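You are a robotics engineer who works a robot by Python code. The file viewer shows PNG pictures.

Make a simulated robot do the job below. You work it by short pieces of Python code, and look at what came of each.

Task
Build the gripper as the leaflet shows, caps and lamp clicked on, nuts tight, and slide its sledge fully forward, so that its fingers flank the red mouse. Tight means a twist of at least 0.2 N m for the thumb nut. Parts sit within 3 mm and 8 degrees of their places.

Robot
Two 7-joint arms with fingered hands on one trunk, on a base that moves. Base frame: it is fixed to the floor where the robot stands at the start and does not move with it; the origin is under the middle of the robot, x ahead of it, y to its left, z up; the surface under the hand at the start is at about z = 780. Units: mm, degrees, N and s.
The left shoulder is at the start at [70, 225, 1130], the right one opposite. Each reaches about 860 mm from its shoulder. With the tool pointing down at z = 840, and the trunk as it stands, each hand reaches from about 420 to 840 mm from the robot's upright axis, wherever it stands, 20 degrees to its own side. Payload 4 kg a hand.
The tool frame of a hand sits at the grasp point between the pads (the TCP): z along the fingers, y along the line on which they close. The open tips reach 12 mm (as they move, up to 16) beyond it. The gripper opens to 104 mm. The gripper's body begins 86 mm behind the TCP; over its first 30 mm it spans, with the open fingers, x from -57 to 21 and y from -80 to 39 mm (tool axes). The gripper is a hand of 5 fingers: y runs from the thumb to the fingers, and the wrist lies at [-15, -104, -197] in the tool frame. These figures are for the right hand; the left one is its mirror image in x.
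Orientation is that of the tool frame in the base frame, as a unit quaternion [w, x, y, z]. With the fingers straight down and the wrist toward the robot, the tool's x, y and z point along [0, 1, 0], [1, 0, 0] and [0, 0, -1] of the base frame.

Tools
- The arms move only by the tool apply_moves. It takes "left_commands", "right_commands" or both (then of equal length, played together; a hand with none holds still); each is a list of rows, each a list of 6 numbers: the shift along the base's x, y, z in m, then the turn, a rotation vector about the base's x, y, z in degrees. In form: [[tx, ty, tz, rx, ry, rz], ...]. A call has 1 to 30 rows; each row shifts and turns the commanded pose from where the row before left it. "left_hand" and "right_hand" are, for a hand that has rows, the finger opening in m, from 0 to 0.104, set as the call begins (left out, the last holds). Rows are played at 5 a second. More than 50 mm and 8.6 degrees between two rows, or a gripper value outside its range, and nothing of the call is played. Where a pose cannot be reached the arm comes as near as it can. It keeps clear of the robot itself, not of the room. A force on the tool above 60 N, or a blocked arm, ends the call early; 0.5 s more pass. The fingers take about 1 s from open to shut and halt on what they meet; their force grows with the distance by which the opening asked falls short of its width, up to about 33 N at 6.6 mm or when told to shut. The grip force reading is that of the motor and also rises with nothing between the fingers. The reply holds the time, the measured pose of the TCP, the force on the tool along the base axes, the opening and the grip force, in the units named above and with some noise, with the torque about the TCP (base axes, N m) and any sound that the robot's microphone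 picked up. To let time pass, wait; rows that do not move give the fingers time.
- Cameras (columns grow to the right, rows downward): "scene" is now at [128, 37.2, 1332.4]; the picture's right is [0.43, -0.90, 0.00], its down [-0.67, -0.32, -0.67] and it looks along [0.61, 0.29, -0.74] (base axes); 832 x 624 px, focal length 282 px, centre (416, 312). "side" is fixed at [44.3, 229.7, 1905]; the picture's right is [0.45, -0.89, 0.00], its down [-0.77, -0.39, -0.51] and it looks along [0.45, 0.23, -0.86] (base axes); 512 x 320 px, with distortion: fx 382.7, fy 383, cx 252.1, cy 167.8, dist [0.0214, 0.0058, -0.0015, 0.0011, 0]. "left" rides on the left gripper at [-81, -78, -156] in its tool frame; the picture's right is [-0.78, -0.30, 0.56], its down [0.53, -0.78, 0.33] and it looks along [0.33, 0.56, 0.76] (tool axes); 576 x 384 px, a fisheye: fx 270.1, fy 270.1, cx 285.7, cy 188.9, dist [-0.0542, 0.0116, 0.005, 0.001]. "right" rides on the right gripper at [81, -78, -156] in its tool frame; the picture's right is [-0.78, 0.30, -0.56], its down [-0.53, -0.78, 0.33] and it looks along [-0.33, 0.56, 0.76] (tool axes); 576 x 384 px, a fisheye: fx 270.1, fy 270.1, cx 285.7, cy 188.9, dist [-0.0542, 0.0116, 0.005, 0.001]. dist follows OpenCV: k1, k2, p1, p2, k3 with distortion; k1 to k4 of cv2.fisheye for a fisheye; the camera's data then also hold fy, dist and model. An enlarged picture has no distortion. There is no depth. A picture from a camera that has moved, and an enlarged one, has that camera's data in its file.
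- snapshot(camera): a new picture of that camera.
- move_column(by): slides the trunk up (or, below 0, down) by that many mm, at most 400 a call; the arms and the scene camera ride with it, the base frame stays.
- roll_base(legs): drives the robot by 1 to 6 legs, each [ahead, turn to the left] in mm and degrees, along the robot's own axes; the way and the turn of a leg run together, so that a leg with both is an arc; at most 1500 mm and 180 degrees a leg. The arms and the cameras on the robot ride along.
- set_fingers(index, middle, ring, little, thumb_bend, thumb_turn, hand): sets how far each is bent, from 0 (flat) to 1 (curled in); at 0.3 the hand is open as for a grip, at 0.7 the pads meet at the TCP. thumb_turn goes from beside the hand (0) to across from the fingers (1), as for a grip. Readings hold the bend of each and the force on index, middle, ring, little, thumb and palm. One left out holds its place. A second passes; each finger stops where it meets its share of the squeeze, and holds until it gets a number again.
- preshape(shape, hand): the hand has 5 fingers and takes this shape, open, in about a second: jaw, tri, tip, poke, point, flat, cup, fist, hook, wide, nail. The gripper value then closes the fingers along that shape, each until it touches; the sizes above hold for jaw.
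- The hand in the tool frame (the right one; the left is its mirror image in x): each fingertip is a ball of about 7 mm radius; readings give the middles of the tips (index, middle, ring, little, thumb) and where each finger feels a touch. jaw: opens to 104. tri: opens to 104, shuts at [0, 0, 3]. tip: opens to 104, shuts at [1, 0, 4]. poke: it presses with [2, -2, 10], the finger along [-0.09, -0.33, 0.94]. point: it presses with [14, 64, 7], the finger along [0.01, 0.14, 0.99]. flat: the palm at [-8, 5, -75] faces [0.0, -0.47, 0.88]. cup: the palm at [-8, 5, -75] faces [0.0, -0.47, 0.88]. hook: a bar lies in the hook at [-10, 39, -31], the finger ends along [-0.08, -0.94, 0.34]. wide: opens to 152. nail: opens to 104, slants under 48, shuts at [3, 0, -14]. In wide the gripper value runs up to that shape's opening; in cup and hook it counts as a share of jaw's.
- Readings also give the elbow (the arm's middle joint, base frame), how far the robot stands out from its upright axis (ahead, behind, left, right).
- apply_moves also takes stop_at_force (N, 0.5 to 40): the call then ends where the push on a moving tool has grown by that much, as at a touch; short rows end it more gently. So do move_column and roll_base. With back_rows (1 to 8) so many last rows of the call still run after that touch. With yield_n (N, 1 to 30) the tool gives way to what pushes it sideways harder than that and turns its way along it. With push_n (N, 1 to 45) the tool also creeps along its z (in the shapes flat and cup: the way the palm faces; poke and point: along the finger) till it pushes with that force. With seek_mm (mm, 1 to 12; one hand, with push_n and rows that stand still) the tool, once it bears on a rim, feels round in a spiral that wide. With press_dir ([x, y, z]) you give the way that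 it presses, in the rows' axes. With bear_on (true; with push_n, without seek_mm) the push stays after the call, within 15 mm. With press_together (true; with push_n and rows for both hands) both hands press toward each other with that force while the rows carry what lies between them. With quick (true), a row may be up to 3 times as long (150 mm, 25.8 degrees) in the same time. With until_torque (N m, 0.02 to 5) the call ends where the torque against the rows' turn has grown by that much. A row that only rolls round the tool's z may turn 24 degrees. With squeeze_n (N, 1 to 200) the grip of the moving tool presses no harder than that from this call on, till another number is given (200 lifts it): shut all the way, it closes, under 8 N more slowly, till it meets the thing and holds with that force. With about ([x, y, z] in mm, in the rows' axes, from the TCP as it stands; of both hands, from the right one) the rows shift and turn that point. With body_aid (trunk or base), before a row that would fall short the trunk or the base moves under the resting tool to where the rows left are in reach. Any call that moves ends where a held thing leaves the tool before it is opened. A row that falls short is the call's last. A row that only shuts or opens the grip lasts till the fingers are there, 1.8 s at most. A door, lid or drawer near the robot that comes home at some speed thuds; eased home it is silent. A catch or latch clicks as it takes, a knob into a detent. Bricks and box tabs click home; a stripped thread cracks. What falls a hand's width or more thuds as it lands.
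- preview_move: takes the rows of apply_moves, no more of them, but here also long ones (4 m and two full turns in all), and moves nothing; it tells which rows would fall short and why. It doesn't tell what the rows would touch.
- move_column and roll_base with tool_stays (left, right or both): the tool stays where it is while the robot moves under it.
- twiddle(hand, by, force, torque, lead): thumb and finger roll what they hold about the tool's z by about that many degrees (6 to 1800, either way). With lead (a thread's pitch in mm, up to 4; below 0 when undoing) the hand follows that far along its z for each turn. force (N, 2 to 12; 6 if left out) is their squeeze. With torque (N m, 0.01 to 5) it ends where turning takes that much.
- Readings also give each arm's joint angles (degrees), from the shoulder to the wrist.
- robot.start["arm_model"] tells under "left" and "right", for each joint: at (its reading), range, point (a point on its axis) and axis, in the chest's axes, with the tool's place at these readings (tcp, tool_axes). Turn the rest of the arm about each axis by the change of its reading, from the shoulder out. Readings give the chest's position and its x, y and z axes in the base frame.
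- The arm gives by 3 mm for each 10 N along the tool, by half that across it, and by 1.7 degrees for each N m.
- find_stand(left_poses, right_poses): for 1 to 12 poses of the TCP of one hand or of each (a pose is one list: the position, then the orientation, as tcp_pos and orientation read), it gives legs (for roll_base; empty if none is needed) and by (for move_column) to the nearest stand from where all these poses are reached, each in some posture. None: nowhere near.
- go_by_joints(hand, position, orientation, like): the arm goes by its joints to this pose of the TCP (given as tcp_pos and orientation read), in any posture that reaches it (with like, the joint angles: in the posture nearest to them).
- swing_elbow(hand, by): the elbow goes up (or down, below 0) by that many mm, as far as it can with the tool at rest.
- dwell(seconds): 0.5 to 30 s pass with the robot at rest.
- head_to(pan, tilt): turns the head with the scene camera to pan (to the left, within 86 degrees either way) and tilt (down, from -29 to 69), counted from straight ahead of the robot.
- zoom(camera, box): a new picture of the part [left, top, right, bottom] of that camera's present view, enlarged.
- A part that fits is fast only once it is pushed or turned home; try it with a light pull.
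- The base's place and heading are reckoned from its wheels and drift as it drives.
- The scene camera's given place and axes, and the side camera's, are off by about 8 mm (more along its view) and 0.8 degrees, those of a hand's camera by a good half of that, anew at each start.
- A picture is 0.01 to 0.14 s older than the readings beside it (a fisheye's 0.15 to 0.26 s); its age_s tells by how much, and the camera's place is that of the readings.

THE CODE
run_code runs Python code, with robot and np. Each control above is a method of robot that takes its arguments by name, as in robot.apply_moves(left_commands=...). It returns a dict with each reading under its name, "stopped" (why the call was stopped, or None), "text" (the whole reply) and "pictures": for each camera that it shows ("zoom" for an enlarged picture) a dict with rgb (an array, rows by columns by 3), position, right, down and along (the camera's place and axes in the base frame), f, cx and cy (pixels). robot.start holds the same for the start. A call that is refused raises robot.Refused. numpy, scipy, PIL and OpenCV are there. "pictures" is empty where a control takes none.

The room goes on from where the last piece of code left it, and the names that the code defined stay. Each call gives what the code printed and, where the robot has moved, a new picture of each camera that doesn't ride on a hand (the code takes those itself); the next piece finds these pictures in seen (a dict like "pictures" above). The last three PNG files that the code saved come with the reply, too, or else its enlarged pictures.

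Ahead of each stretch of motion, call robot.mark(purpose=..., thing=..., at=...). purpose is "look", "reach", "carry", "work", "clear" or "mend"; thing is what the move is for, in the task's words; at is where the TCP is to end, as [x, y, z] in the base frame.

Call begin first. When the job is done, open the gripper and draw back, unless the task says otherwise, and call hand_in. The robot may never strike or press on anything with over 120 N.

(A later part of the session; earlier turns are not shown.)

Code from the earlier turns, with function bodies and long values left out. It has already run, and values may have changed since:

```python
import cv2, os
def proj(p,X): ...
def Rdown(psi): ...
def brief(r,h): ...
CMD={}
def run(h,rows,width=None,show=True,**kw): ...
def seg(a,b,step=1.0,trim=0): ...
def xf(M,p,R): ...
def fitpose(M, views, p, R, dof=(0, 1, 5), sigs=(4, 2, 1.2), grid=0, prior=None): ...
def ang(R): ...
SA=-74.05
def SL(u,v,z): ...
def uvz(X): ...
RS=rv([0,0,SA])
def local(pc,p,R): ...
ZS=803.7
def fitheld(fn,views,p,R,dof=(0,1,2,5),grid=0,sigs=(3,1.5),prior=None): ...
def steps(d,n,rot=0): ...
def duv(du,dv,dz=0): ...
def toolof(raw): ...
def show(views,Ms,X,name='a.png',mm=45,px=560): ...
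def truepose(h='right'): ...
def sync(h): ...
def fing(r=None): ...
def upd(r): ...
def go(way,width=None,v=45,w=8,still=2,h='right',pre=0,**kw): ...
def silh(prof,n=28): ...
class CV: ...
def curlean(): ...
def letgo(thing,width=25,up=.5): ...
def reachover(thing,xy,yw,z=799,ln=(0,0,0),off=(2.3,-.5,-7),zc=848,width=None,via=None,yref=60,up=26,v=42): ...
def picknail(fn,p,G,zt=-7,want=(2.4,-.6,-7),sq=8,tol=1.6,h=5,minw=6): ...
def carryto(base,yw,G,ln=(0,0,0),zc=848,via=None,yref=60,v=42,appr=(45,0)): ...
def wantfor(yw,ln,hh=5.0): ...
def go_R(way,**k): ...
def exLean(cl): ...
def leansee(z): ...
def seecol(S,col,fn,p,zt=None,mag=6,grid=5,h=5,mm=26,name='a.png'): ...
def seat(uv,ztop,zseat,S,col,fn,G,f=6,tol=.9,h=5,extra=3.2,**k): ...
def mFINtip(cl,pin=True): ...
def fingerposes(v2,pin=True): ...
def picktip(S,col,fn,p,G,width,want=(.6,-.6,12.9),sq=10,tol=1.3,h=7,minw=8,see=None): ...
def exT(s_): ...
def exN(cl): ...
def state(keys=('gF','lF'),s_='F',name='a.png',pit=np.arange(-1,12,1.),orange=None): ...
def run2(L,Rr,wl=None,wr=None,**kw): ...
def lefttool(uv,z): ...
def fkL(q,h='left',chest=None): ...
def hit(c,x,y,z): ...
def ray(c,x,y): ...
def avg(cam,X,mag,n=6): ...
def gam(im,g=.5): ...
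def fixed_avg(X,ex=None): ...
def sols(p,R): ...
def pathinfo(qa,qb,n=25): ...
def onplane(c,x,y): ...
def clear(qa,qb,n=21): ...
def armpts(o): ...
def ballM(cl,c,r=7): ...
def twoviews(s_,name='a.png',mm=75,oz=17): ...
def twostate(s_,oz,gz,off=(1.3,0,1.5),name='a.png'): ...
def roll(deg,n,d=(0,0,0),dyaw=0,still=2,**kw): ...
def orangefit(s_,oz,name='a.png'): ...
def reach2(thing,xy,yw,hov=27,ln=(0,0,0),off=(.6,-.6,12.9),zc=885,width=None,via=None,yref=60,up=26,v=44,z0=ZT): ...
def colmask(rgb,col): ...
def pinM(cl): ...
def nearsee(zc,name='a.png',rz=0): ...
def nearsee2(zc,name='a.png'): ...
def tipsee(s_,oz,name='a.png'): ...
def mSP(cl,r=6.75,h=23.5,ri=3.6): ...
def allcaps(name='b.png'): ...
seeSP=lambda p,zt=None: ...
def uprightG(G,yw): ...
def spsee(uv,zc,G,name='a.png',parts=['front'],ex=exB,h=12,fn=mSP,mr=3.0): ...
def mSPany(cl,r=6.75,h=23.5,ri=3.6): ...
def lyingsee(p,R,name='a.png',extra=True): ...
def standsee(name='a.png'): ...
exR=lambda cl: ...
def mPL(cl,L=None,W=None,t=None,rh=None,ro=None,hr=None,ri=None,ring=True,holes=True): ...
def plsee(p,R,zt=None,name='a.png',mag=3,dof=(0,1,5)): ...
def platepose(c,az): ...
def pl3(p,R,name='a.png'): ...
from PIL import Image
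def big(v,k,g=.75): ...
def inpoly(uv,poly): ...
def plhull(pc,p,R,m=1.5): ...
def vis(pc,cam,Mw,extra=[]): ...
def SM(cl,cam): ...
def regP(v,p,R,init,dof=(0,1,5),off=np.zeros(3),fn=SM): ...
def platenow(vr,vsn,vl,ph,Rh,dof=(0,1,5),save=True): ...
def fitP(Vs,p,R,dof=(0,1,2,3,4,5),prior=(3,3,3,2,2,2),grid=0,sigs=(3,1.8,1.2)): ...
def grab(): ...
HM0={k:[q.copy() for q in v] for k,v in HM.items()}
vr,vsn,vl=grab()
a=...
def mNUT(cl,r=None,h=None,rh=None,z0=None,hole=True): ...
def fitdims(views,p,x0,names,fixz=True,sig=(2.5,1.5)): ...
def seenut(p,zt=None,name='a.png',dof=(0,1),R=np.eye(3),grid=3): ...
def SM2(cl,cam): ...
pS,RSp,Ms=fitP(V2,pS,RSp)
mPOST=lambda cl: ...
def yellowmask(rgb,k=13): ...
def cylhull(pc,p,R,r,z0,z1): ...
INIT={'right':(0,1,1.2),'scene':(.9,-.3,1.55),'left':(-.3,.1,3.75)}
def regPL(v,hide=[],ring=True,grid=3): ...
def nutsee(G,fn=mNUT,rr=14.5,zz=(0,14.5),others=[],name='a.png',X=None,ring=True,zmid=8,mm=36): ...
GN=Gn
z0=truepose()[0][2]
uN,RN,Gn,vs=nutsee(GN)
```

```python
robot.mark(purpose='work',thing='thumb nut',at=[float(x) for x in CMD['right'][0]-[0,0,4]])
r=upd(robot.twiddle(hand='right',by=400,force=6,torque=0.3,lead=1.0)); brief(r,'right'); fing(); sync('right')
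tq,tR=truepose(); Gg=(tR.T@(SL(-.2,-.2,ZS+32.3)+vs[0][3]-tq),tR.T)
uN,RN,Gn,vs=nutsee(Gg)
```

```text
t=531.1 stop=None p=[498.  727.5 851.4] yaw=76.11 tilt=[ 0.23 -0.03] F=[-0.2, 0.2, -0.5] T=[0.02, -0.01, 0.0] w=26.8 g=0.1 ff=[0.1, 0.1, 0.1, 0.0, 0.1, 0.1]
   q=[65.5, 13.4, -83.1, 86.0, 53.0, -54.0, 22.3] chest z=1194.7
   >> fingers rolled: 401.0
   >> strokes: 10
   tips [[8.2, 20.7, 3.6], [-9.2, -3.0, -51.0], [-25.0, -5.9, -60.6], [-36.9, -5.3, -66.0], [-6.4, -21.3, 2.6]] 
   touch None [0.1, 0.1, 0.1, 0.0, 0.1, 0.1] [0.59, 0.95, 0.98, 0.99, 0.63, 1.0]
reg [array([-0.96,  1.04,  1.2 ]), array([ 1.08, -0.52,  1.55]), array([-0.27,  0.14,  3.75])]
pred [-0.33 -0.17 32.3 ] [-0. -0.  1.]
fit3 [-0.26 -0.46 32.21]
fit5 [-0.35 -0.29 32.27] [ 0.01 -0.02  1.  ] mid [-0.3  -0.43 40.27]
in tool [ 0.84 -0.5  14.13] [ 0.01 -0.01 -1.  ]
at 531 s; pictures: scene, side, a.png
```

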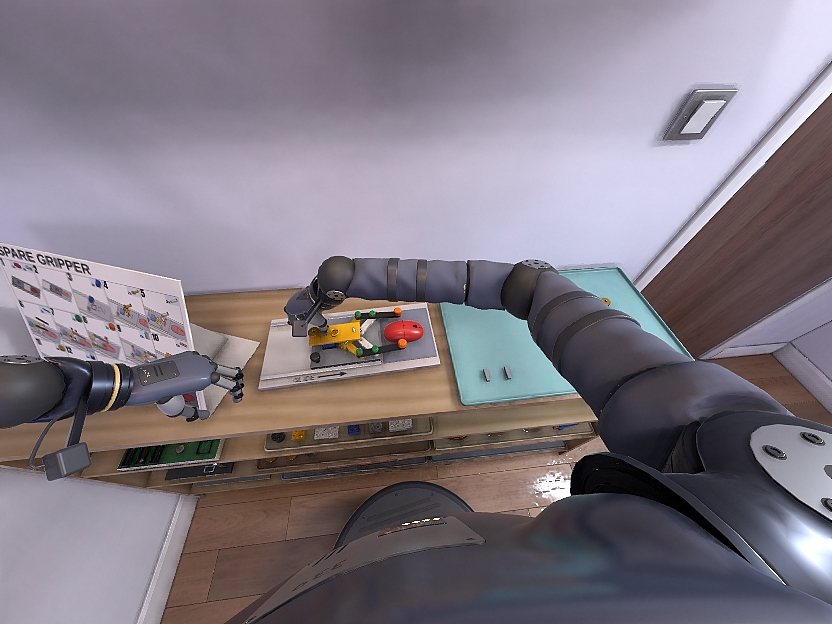

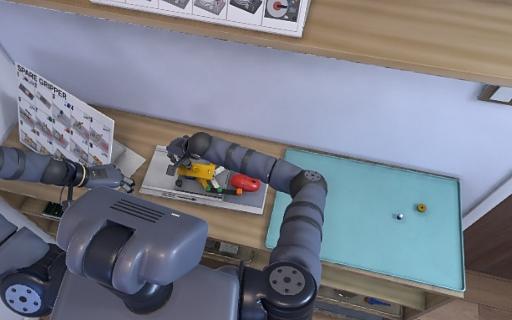

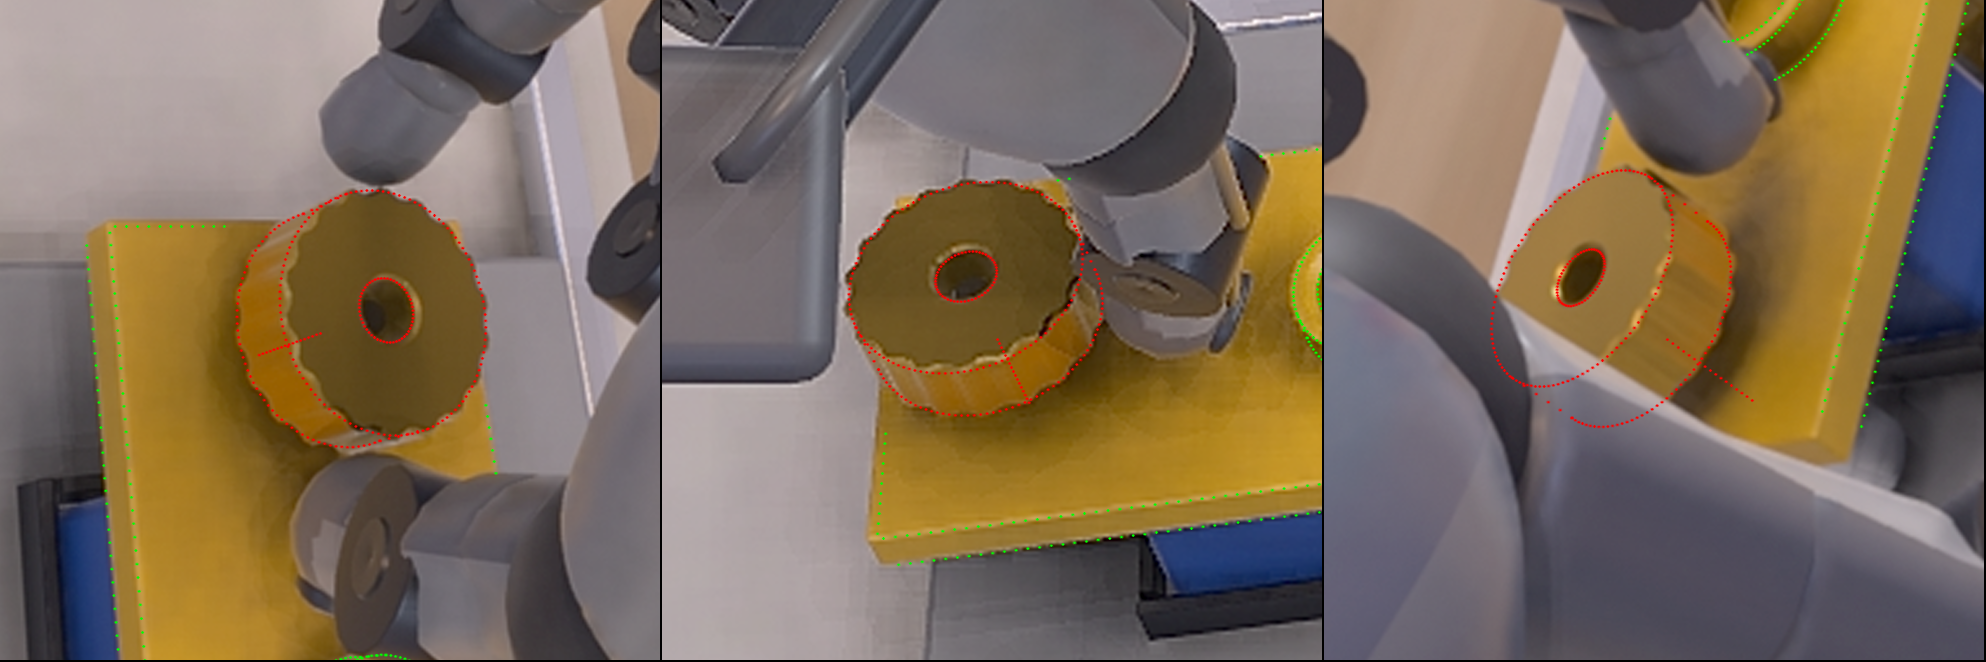

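```python
r=upd(robot.twiddle(hand='right',by=1200,force=6,torque=0.3,lead=1.2)); brief(r,'right'); fing(); sync('right')
tq,tR=truepose(); Gg=(tR.T@(SL(-.2,-.2,ZS+29.6)+vs[0][3]-tq),tR.T)
uN,RN,Gn,vs=nutsee(Gg)
```

```text
t=598.5 stop=None p=[495.2 721.4 844.6] yaw=-3.40 tilt=[0.09 0.4 ] F=[1.0, -0.1, 0.7] T=[-0.02, -0.04, -0.01] w=49.2 g=0.1 ff=[1.1, 0.1, 0.0, 0.0, 0.0, 0.0]
   q=[48.0, -8.9, -66.4, 77.2, 3.4, -104.8, 87.1] chest z=1194.6
   >> fingers rolled: 893.0
   >> strokes: 21
   tips [[-0.1, 31.4, 4.1], [-8.8, -4.0, -47.1], [-23.8, -7.2, -55.8], [-36.3, -8.2, -62.7], [-0.7, -32.8, 2.2]] 
   touch [[0.2, 30.2, 9.6], None, None, None, None] [1.1, 0.1, 0.0, 0.0, 0.0, 0.0] [0.51, 0.93, 0.95, 0.96, 0.5, 1.0]
code47:17: RuntimeWarning: Mean of empty slice.
  g=prep(raw,sig); d=np.linalg.norm(samp(g,uv+n)-samp(g,uv-n),axis=1); return np.sqrt(d+.03).mean()
numpy/_core/_methods.py:144: RuntimeWarning: invalid value encountered in divide
  ret = ret.dtype.type(ret / rcount)
reg [array([-3.05, 10.8 ,  1.2 ]), array([-2.1 , -3.3 ,  1.55]), array([-1.55,  3.  ,  3.75])]
pred [ 9.75 -0.88 29.6 ] [ 0. -0.  1.]
fit3 [12.79  4.49 24.91]
fit5 [12.74  4.38 24.84] [0.01 0.01 1.  ] mid [12.82  4.5  32.84]
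in tool [ 4.03  7.34 14.11] [-0.    0.01 -1.  ]
at 599 s; pictures: scene, side, a.png
```

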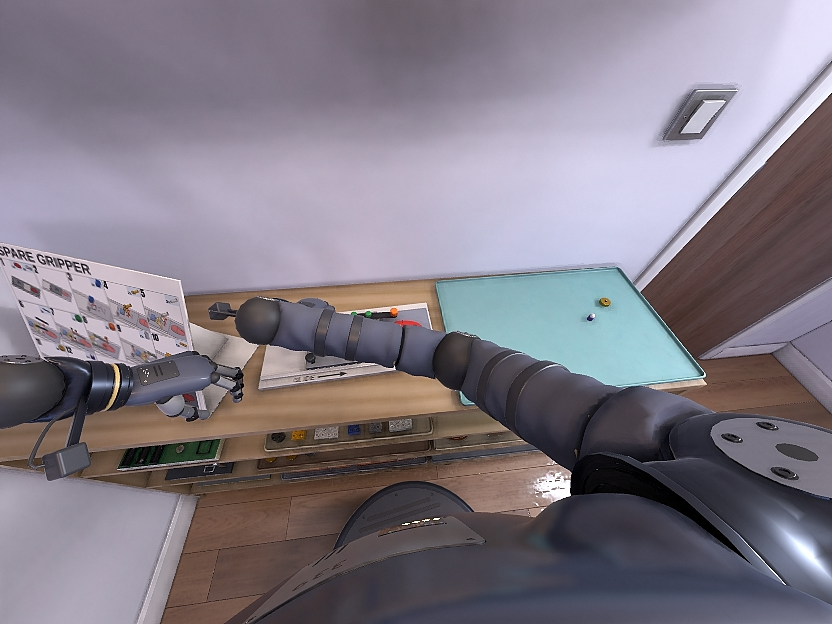

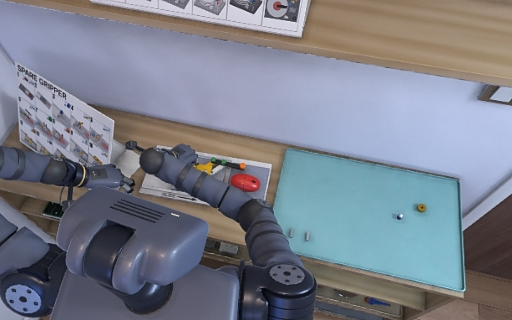

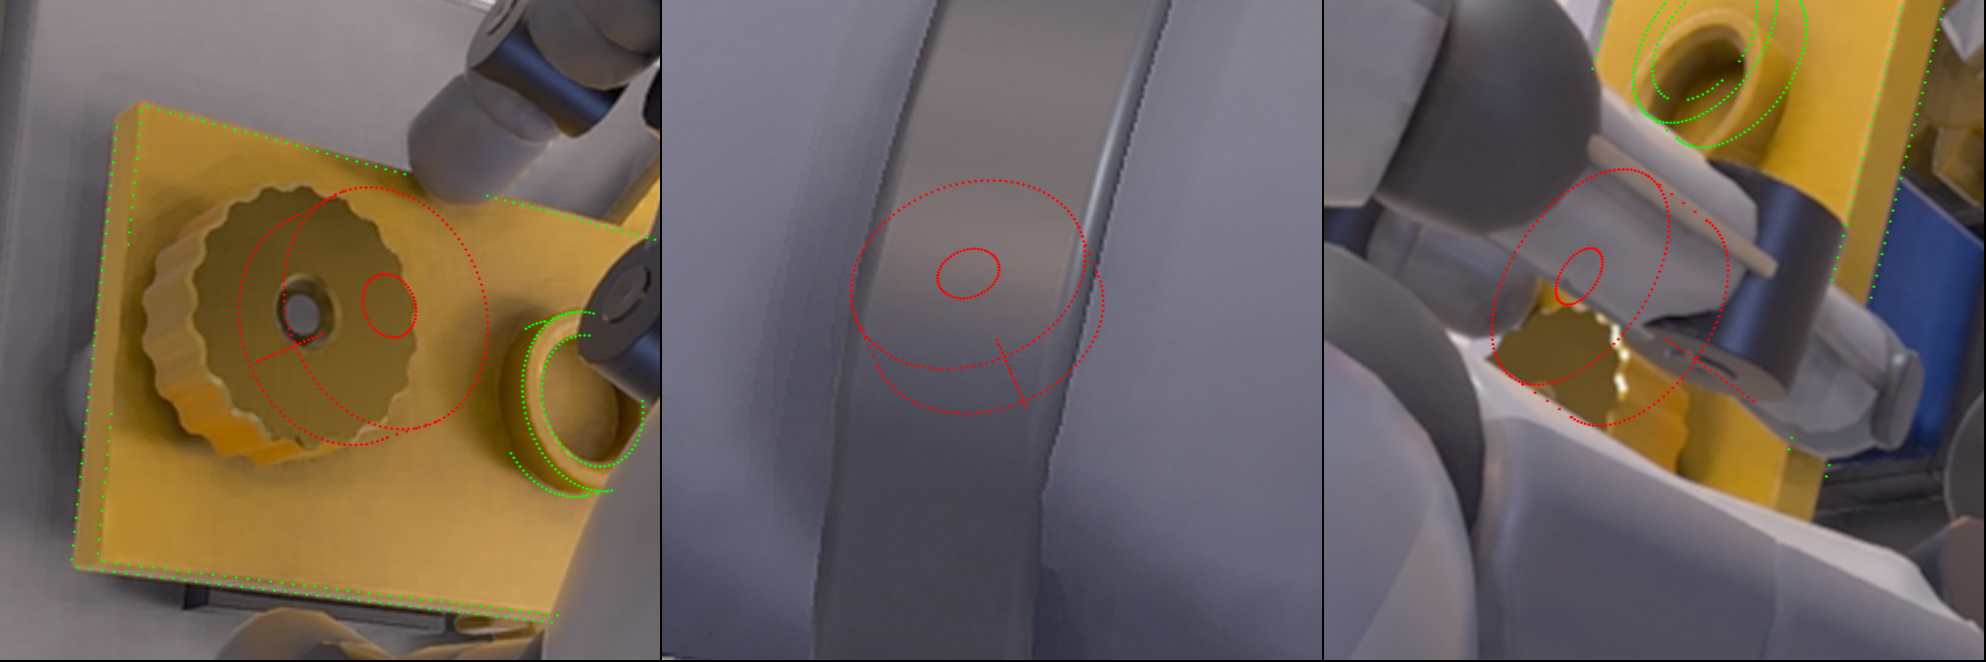

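```python
print(r['text'])
a=avg('right',SL(60,-10,ZS+25),1.3,2); l3=avg('left',SL(70,0,ZS+25),4,2); s3=avg('scene',SL(90,0,ZS+10),3.2,2)
Image.fromarray(big(a,2)).save('a.png'); Image.fromarray(big(l3,1.8)).save('b.png'); Image.fromarray(big(s3,1.6)).save('c.png')
```

```text
time: 598.5
left_tcp_pos: [299.0, 807.7, 903.6]
left_orientation: [-0.002, 0.907, 0.422, -0.005]
left_contact_force: [0.2, -0.3, -0.1]
left_mean force: [-0.02, -0.16, 0.07]
left_ft_torque: [-0.05, 0.0, 0.02]
left_gripper_width: 35.7
left_grasp_force: 0.0
left_shape: tri
left_bend: [0.56, 0.56, 0.95, 0.96, 0.56, 1.0]
left_finger forces: [0.1, 0.0, 0.0, 0.0, 0.0, 0.0]
left_fingertips: [[-8.5, 25.1, 4.2], [9.0, 26.2, 4.3], [24.7, -7.1, -56.2], [36.2, -9.2, -62.1], [-0.5, -25.4, 3.0]]
left_joint angles: [-37.2, 132.8, -3.1, 127.6, 18.9, 8.8, 64.6]
left_elbow: [66.7, 944.3, 1359.4]
right_tcp_pos: [495.2, 721.4, 844.6]
right_orientation: [-0.003, 0.728, 0.686, -0.002]
right_contact_force: [1.0, -0.1, 0.7]
right_mean force: [-0.08, -1.04, 1.67]
right_ft_torque: [-0.02, -0.04, -0.01]
right_gripper_width: 49.2
right_grasp_force: 0.1
right_shape: tip
right_bend: [0.51, 0.93, 0.95, 0.96, 0.5, 1.0]
right_finger forces: [1.1, 0.1, 0.0, 0.0, 0.0, 0.0]
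right_fingertips: [[-0.1, 31.4, 4.1], [-8.8, -4.0, -47.1], [-23.8, -7.2, -55.8], [-36.3, -8.2, -62.7], [-0.7, -32.8, 2.2]]
right_touch: [[0.2, 30.2, 9.6], -, -, -, -]
right_joint angles: [48.0, -8.9, -66.4, 77.2, 3.4, -104.8, 87.1]
right_elbow: [395.2, 408.3, 984.5]
trunk travel left (down, up): [-689.0, 251.0]
robot x, y, heading: [41.4, 428.2, 22.4]
stands out: [581.0, 270.0, 548.0, 308.0]
chest position: [43.1, 430.9, 1194.6]
chest axes: [[0.9231, 0.3845, -0.0001], [-0.3845, 0.9231, -0.0001], [0.0, 0.0002, 1.0]]
head pan, tilt: [-15.0, 52.1]
fingers rolled: 893.0
strokes: 21
Traceback (most recent call last):
  File "code291", line 2, in <module>
    a=avg('right',SL(60,-10,ZS+25),1.3,2); l3=avg('left',SL(70,0,ZS+25),4,2); s3=avg('scene',SL(90,0,ZS+10),3.2,2)
  File "code195", line 3, in avg
    L=[look(cam,X,mag) for _ in range(n)]; a=L[0]; a[1]['rgb']=np.mean([l[1]['rgb'] for l in L],0).astype(np.uint8); return a
       ~~~~^^^^^^^^^^^
  File "code47", line 47, in look
    p=zoom_at(cam,camfix(b,vid),X,mag); return camfix(p,vid),p
  File "code11", line 23, in zoom_at
    p=robot.zoom(camera=cam,box=[float(u-w/2),float(v-h/2),float(u+w/2),float(v+h/2)])['pictures']['zoom']
      ~~~~~~~~~~^^^^^^^^^^^^^^^^^^^^^^^^^^^^^^^^^^^^^^^^^^^^^^^^^^^^^^^^^^^^^^^^^^^^^^
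Refused: -59.07692307692304 is not a number from 0 to 384
at 599 s; pictures: none, as the robot has not moved
```

```python
a=avg('right',SL(40,-10,ZS+25),1.7,2); l3=avg('left',SL(70,0,ZS+25),4,2); s3=avg('scene',SL(90,0,ZS+10),3.2,2)
Image.fromarray(big(a,2)).save('a.png'); Image.fromarray(big(l3,1.8)).save('b.png'); Image.fromarray(big(s3,1.6)).save('c.png')
```

```text
at 599 s; pictures: a.png, b.png, c.png
```

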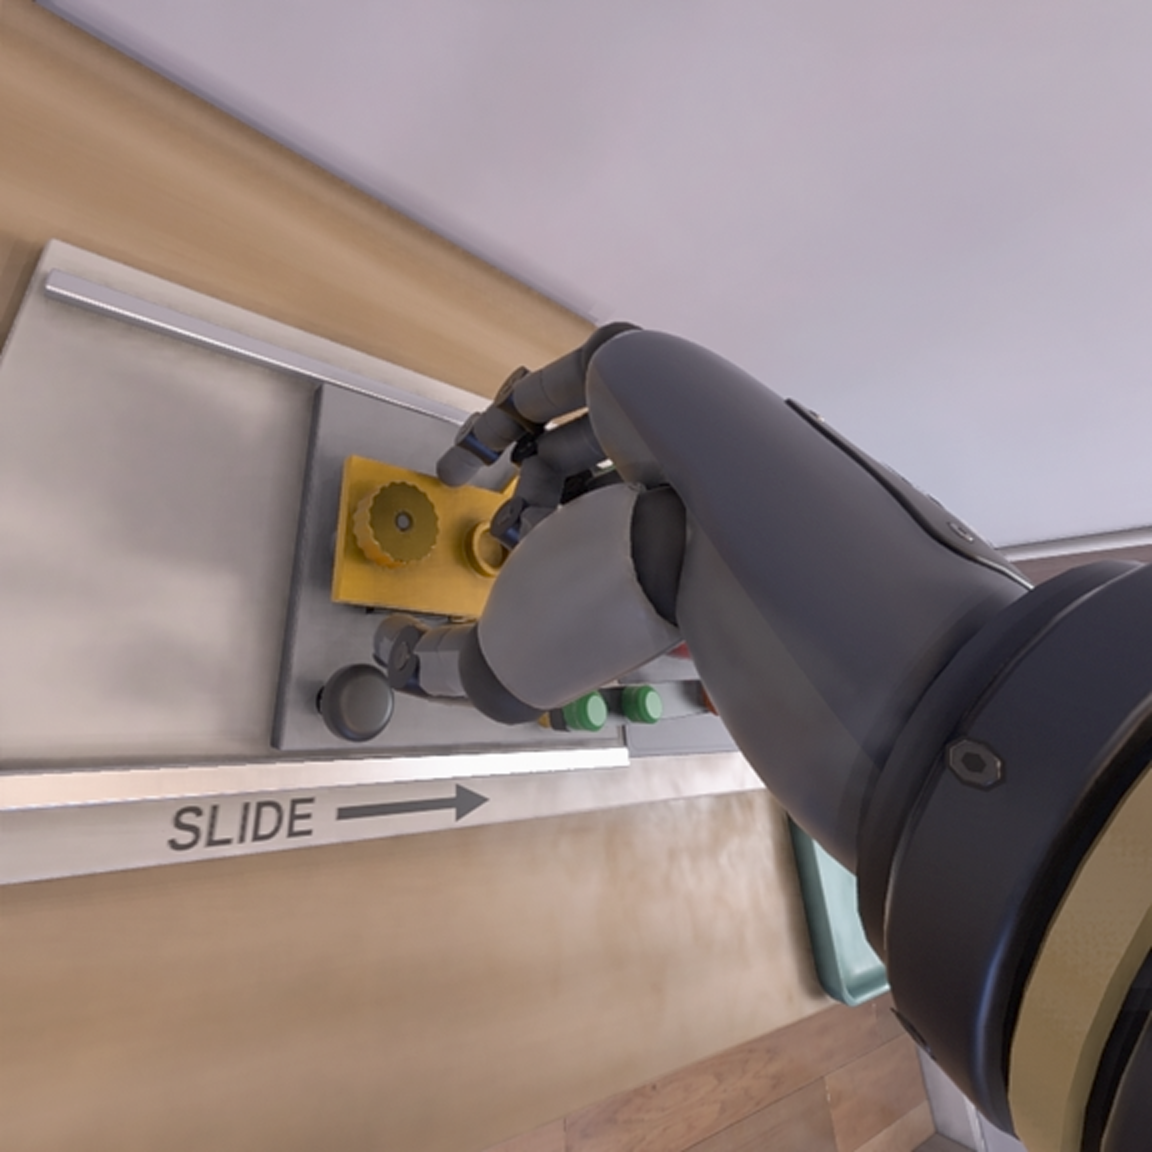

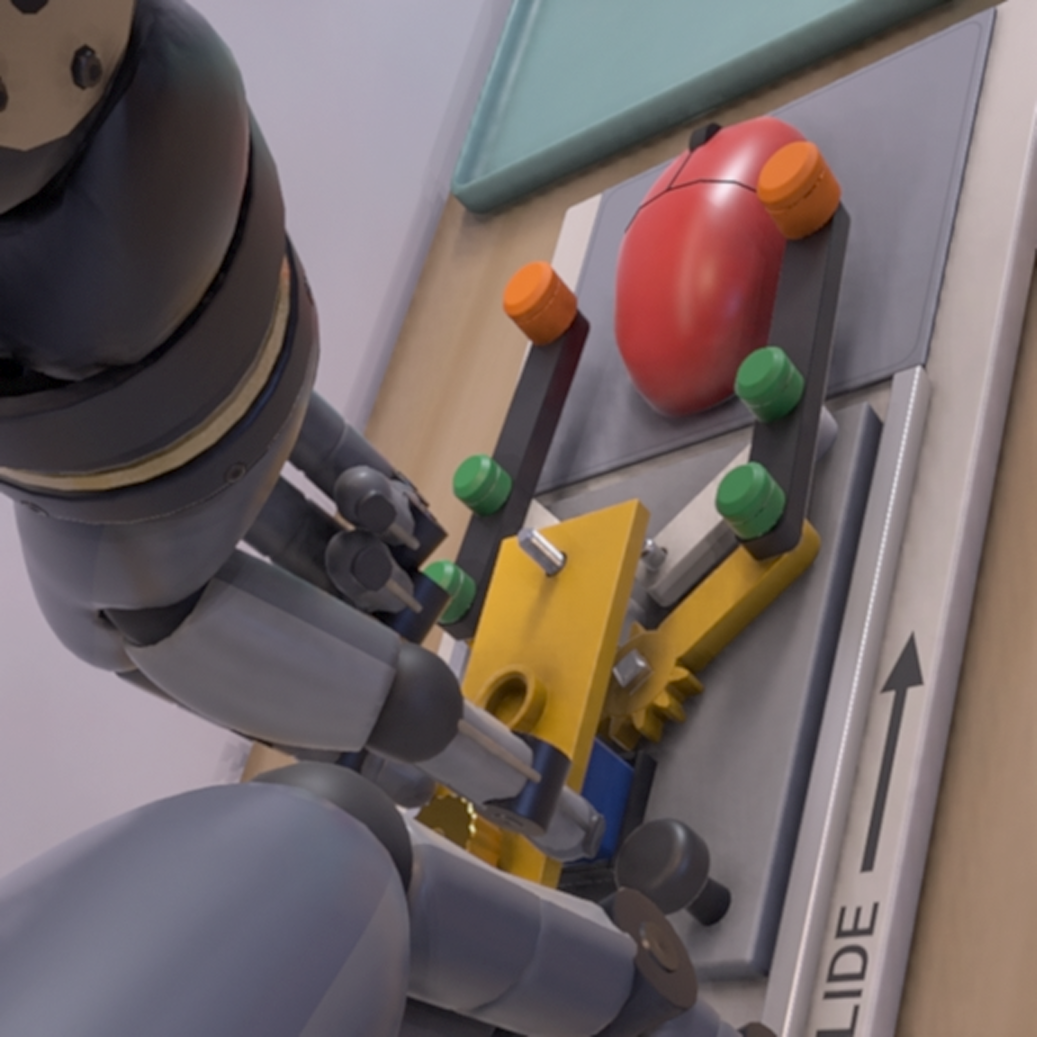

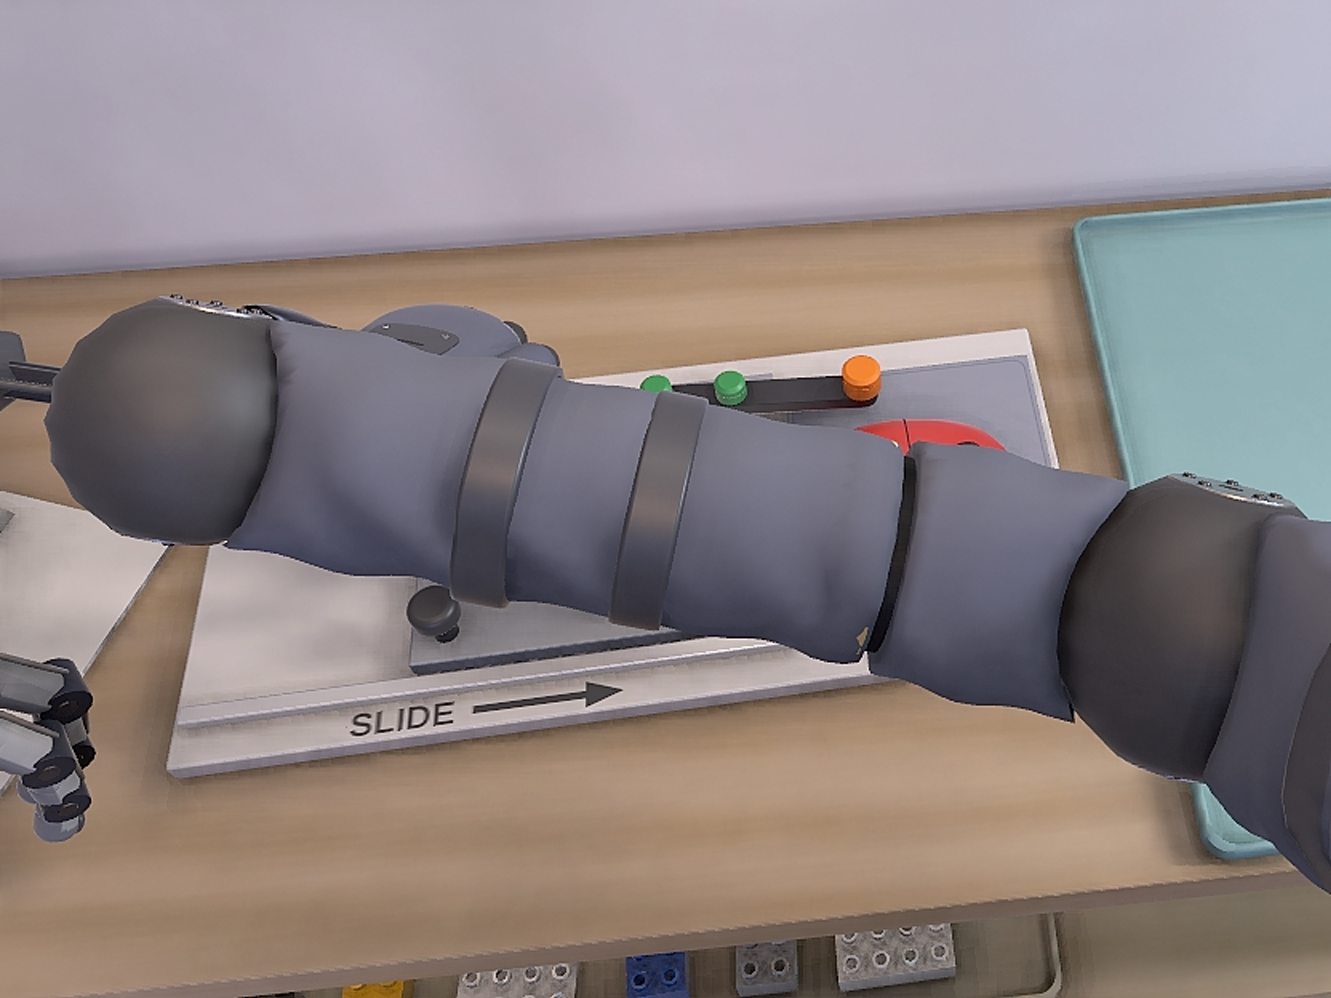

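```python
pS0=pS.copy()
a=avg('right',SL(0,0,ZS+30),3,3)
M=mPL(local(a[0],pS,RSp)); M=M[(M[:,0]>-5)]
p,R=fitpose(M,[a],pS+duv(-10,0,1.2),RSp,dof=(0,1),grid=4,sigs=(2.5,1.5)); p,R=fitpose(M,[a],p,R,dof=(0,1,5),sigs=(1.5,1.1)); print('plate',uvz(p)-[0,0,ZS],ang(R)-SA)
pn,Rn,Mn=fitheld(mNUT,[a],SL(-10,0,ZS+30.6),np.eye(3),dof=(0,1),grid=4,sigs=(2.5,1.5)); print('nut',uvz(pn)-[0,0,ZS]); tq,tR=toolof(a[1]); print('tcp',uvz(tq)-[0,0,ZS])
show([a],[np.vstack([xf(M,p,R),Mn[0]])],pn,mm=45,px=900)
lq=avg('left',SL(80,0,ZS+25),6,3); v=lq; Ml=mPL(local(v[0],pS,RSp)); Ml=Ml[Ml[:,0]<-8]
p2,R2=fitpose(Ml,[v],pS+duv(-10,0,3.75),RSp,dof=(0,1),grid=4,sigs=(2.5,1.5)); print('plate by left',uvz(p2-INIT['left'])-[0,0,ZS]); show([v],[xf(Ml,p2,R2)],SL(80,0,ZS+25),mm=70,px=900,name='b.png')
```

```text
plate [32.78  0.63 30.27] 180.77010680859132
nut [-11.06   0.31  30.6 ]
tcp [ 3.   -3.73 40.2 ]
plate by left [33.72  0.04 29.07]
at 599 s; pictures: a.png, b.png
```

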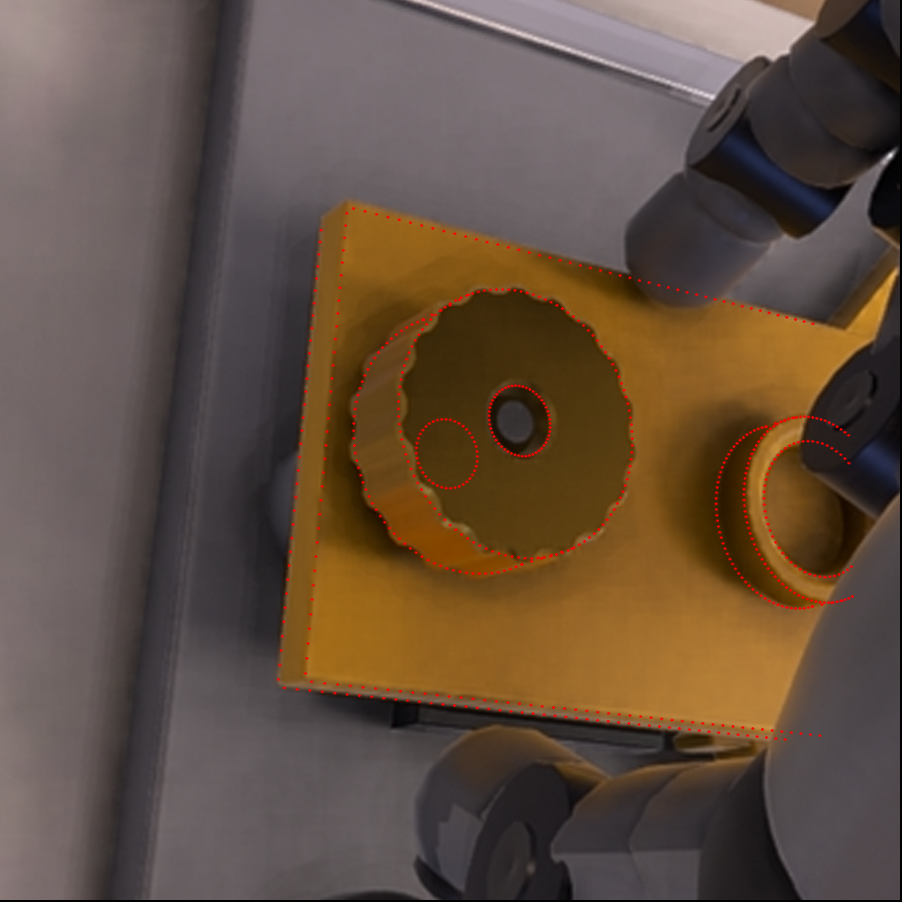

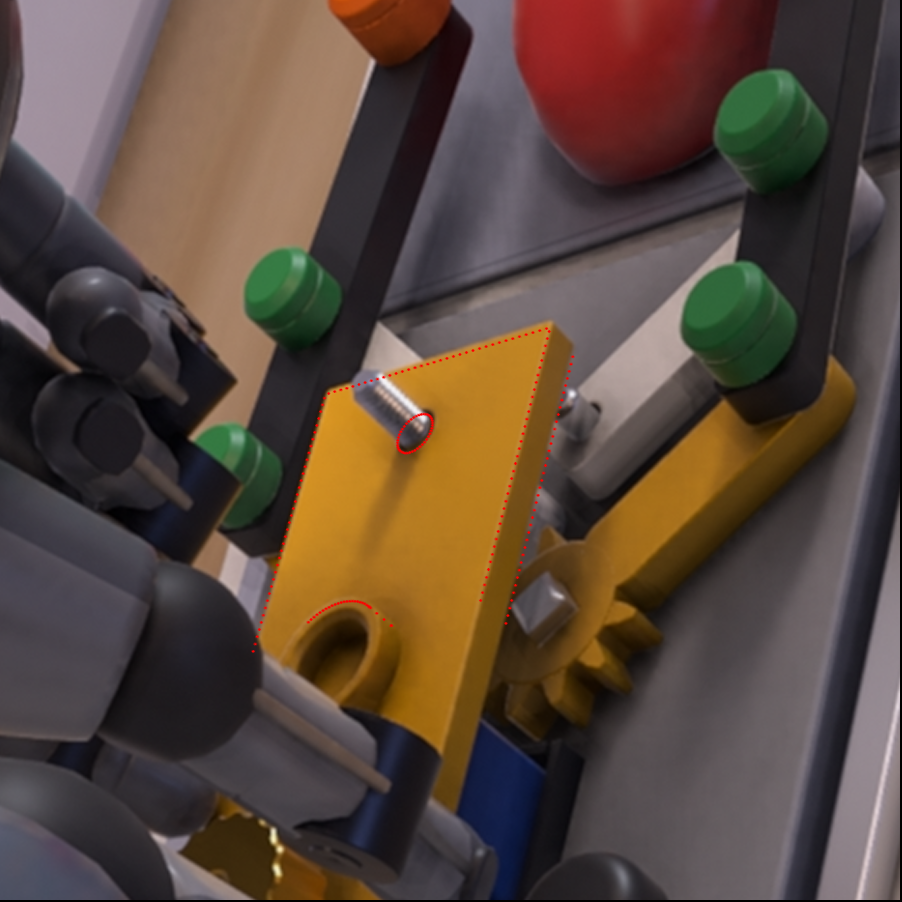

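```python
sync('right'); Z=np.zeros(3); ywT=104
pn0=SL(-10.6,.2,ZS+30.6)
fin=pn0-Rdown(ywT)@np.array([0.2,0.2,13.9]); print(fin)
robot.mark(purpose='mend',thing='thumb nut',at=[float(x) for x in fin])
p0=CMD['right'][0]; y0,l0=curlean()
r=go([(p0+[0,0,17],y0+3,Z),(fin+duv(6,-1,21),35,Z),(fin+[0,0,20],ywT,Z)],v=20,w=8,still=1)
r=upd(robot.preshape(shape='tri',hand='right')); brief(r,'right'); fing()
p,G=seenut(pn0,grid=4); print(uvz(p)-[0,0,ZS])
```

```text
[494.55 736.07 848.2 ]
rows 16 wall 138
t=601.9 stop=None p=[494.2 735.9 869.7] yaw=103.90 tilt=[ 0.27 -0.31] F=[0.1, -0.2, -0.4] T=[-0.03, 0.0, 0.01] w=48.1 g=0.1 ff=[0.0, 0.0, 0.0, 0.0, 0.0, 0.0]
   q=[63.6, 9.4, -73.1, 75.4, 75.5, -59.5, -23.7] chest z=1194.4
   >> right joints allow a turn about the tool's z of: [130.0, -60.0]
   cmd-meas [ 0.35  0.17 -1.5 ]
t=602.8 stop=None p=[493.9 736.  869.6] yaw=103.90 tilt=[ 0.14 -0.21] F=[0.2, 0.1, -0.9] T=[0.05, 0.05, -0.04] w=93.1 g=0.2 ff=[0.0, 0.0, 0.0, 0.0, 0.0, 0.1]
   q=[63.5, 9.4, -73.1, 75.5, 75.4, -59.5, -23.5] chest z=1194.4
   tips [[9.3, 56.2, 3.8], [-9.2, 55.0, 4.0], [-23.8, -7.2, -55.8], [-36.3, -8.2, -62.7], [0.8, -59.5, 0.6]] 
   touch None [0.0, 0.0, 0.0, 0.0, 0.0, 0.1] [0.31, 0.34, 0.95, 0.96, 0.35, 0.98]
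nut [493.67 738.22 834.3 ] in tool [-0.76  1.19 35.46] normal [0. 0. 1.] score 1.39
[-12.7    0.14  30.6 ]
at 606 s; pictures: scene, side, a.png
```

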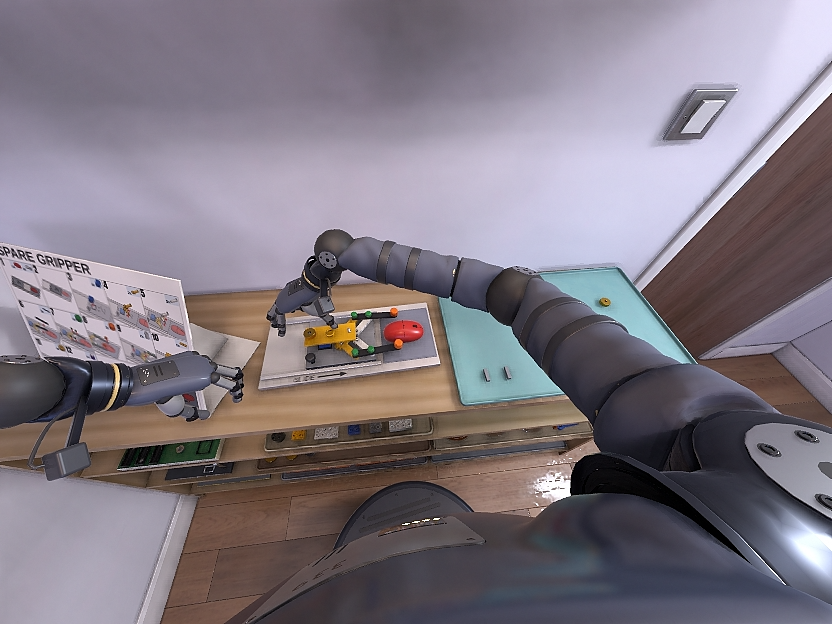

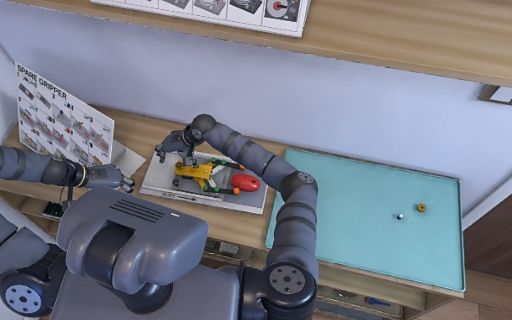

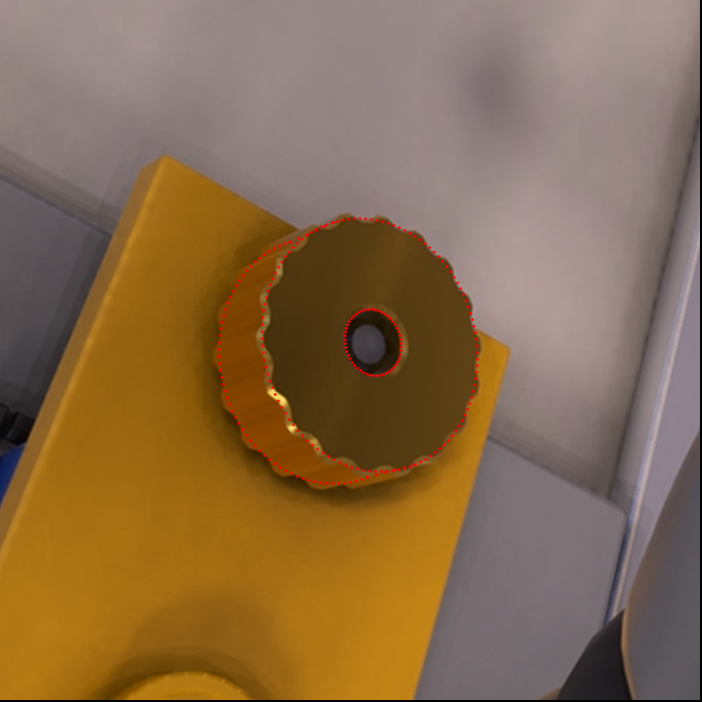

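```python
R=CMD['right'][1]; want=np.array([.2,.2,13.6]); d=R@(G[0]-want); print(d)
r=run('right',steps([d[0]*.8,d[1]*.8,-4],4),width=34,show=False)
r=run('right',steps([0,0,d[2]+4],5)+[[0]*6],stop_at_force=2); fing()
p,G=seenut(p)
TL=[]
```

```text
[  0.69   1.19 -21.86]
t=610.2 stop=None p=[495.6 736.8 846.9] yaw=103.90 tilt=[ 0.26 -0.2 ] F=[0.7, -0.6, 0.7] T=[-0.07, 0.02, 0.01] w=35.4 g=0.2 ff=[0.0, 0.1, 0.0, 0.1, 0.9, 0.1]
   q=[62.4, 8.9, -74.8, 73.1, 75.7, -56.8, -25.3] chest z=1194.6
   >> right joints allow a turn about the tool's z of: [120.0, -60.0]
   cmd-meas [-0.5   0.22 -0.56]
   tips [[9.0, 24.1, 3.8], [-8.6, 24.1, 4.7], [-23.8, -7.2, -55.8], [-36.3, -8.2, -62.7], [-0.1, -25.0, 2.8]] 
   touch [None, None, None, None, [3.6, -28.0, 12.2]] [0.0, 0.1, 0.0, 0.1, 0.9, 0.1] [0.57, 0.57, 0.95, 0.96, 0.56, 1.0]
nut [492.74 735.65 834.3 ] in tool [ 1.41 -1.13 11.93] normal [0. 0. 1.] score 1.35
at 610 s; pictures: scene, side, a.png
```

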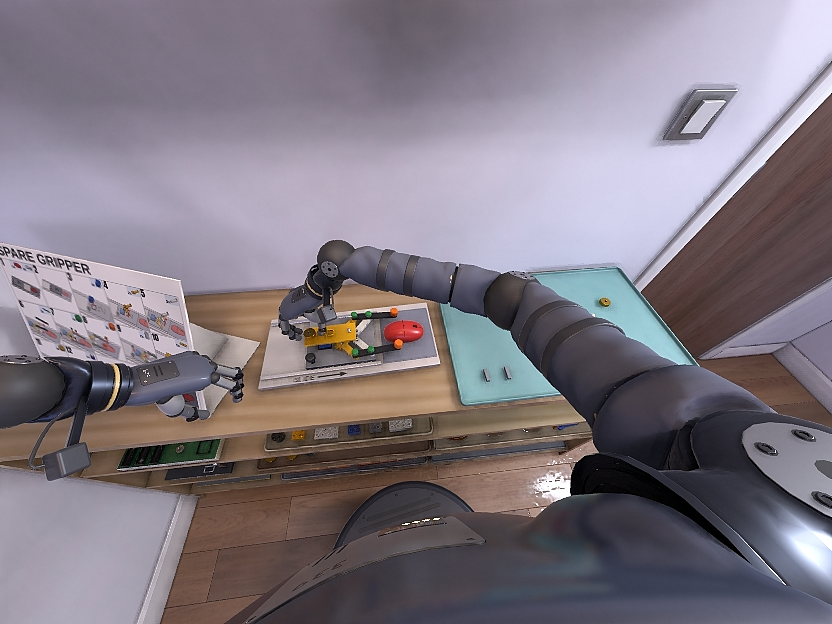

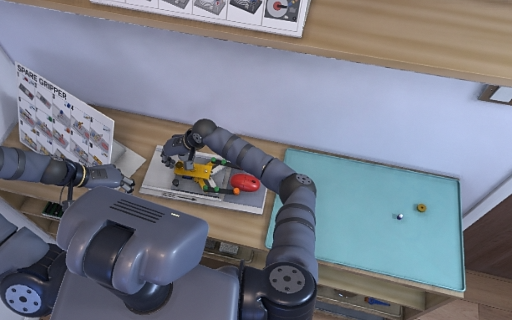

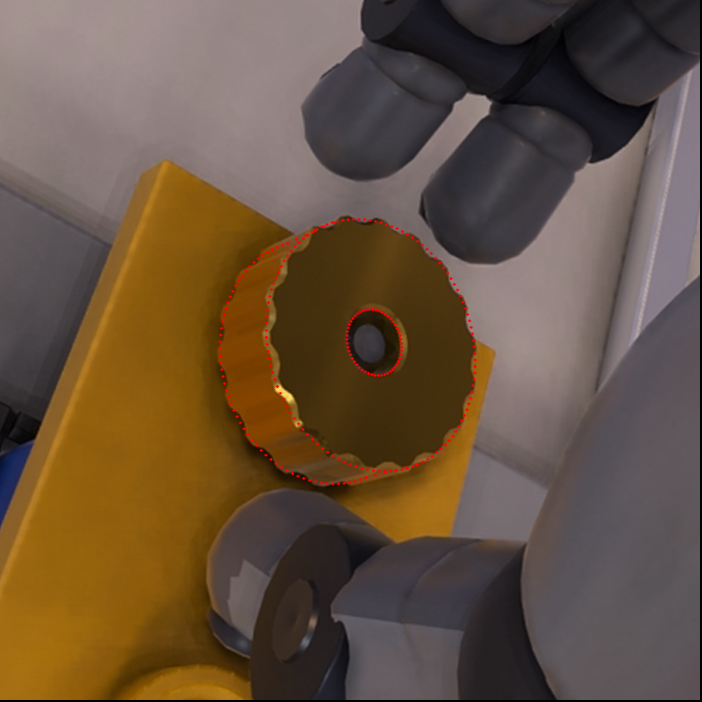

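```python
R=CMD['right'][1]; e=G[0]-want; d=R@(e*[.7,.7,.85]); print(d)
r=run('right',steps(d,1)+[[0]*6]*4,width=0,squeeze_n=20); fing(); print(r.get('right_mean force'))
p,G=seenut(p)
if r['right_gripper_width']>12 and min(r['right_finger forces'][0],r['right_finger forces'][1])>2:
    robot.mark(purpose='mend',thing='sledge',at=[float(x) for x in CMD['right'][0]+duv(10.3,0,0)])
    u0=uvz(truepose()[0])
    r=run('right',steps(duv(8,0,0),4)+[[0]*6]*2,stop_at_force=10); print(r.get('right_mean force'),uvz(truepose()[0])-u0)
    if not r['stopped']:
        r=run('right',steps(duv(5,0,0),5)+[[0]*6]*2,stop_at_force=5); print(r.get('right_mean force'),uvz(truepose()[0])-u0); fing()
    l3=avg('left',SL(110,-20,ZS+10),5,2); s3=avg('scene',SL(90,0,ZS+10),5,2); Image.fromarray(big(l3,1.6)).save('b.png'); Image.fromarray(big(s3,1.6)).save('c.png')
```

```text
[-0.6  -1.11  1.42]
t=611.6 stop=None p=[495.  737.  848.8] yaw=103.90 tilt=[ 0.26 -0.2 ] F=[-0.5, 0.1, 0.6] T=[0.03, 0.03, -0.03] w=20.6 g=14.8 ff=[5.2, 7.0, 0.0, 0.0, 11.3, 0.1]
   q=[62.5, 9.1, -74.8, 73.7, 75.6, -57.0, -24.9] chest z=1194.5
   >> right joints allow a turn about the tool's z of: [120.0, -60.0]
   cmd-meas [-0.5  -1.09 -1.04]
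   tips [[8.8, 16.3, 3.9], [-8.0, 15.6, 3.8], [-25.7, -7.0, -57.9], [-36.7, -7.4, -65.2], [0.7, -17.9, 3.4]] 
   touch [[7.2, 11.5, 5.0], [-6.0, 13.3, 3.6], None, None, [-0.5, -13.3, 2.6]] [5.2, 7.0, 0.0, 0.0, 11.3, 0.1] [0.63, 0.63, 0.97, 0.98, 0.62, 1.0]
[-0.2, 0.6, 0.18]
nut [493.44 737.64 834.3 ] in tool [-1.38  0.71 15.1 ] normal [0. 0. 1.] score 1.22
t=612.9 stop=None p=[495.6 731.6 847.9] yaw=103.67 tilt=[ 0.37 -0.19] F=[1.5, 4.6, 0.2] T=[0.06, 0.0, 0.0] w=19.3 g=19.8 ff=[9.4, 13.6, 0.1, 0.0, 16.6, 0.1]
   q=[62.2, 10.3, -74.6, 75.0, 75.5, -56.9, -24.8] chest z=1193.4
   >> right joints allow a turn about the tool's z of: [130.0, -60.0]
   cmd-meas [ 1.1  -3.38 -0.14]
[1.25, 4.39, -0.17] [ 5.34  1.81 -1.36]
t=614.6 stop=None p=[497.4 725.4 847.9] yaw=103.67 tilt=[ 0.37 -0.19] F=[0.2, 5.4, 0.2] T=[0.05, 0.02, -0.02] w=19.5 g=19.7 ff=[9.4, 13.5, 0.1, 0.0, 16.7, 0.0]
   q=[62.0, 11.2, -74.4, 75.8, 75.7, -57.1, -25.0] chest z=1193.4
   >> right joints allow a turn about the tool's z of: [130.0, -60.0]
   cmd-meas [ 0.67 -1.99 -0.14]
[-0.43, 4.45, -0.3] [11.78  1.6  -1.74]
   tips [[8.6, 15.9, 3.9], [-7.6, 16.6, 3.7], [-24.9, -5.6, -64.4], [-36.9, -5.9, -70.0], [1.4, -16.5, 2.8]] 
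   touch [[7.0, 13.1, 3.0], [-5.7, 12.6, 4.3], None, None, [-0.3, -12.7, 3.5]] [9.4, 13.5, 0.1, 0.0, 16.7, 0.0] [0.63, 0.63, 1.0, 1.0, 0.62, 1.0]
at 615 s; pictures: scene, side, a.png, b.png, c.png
```

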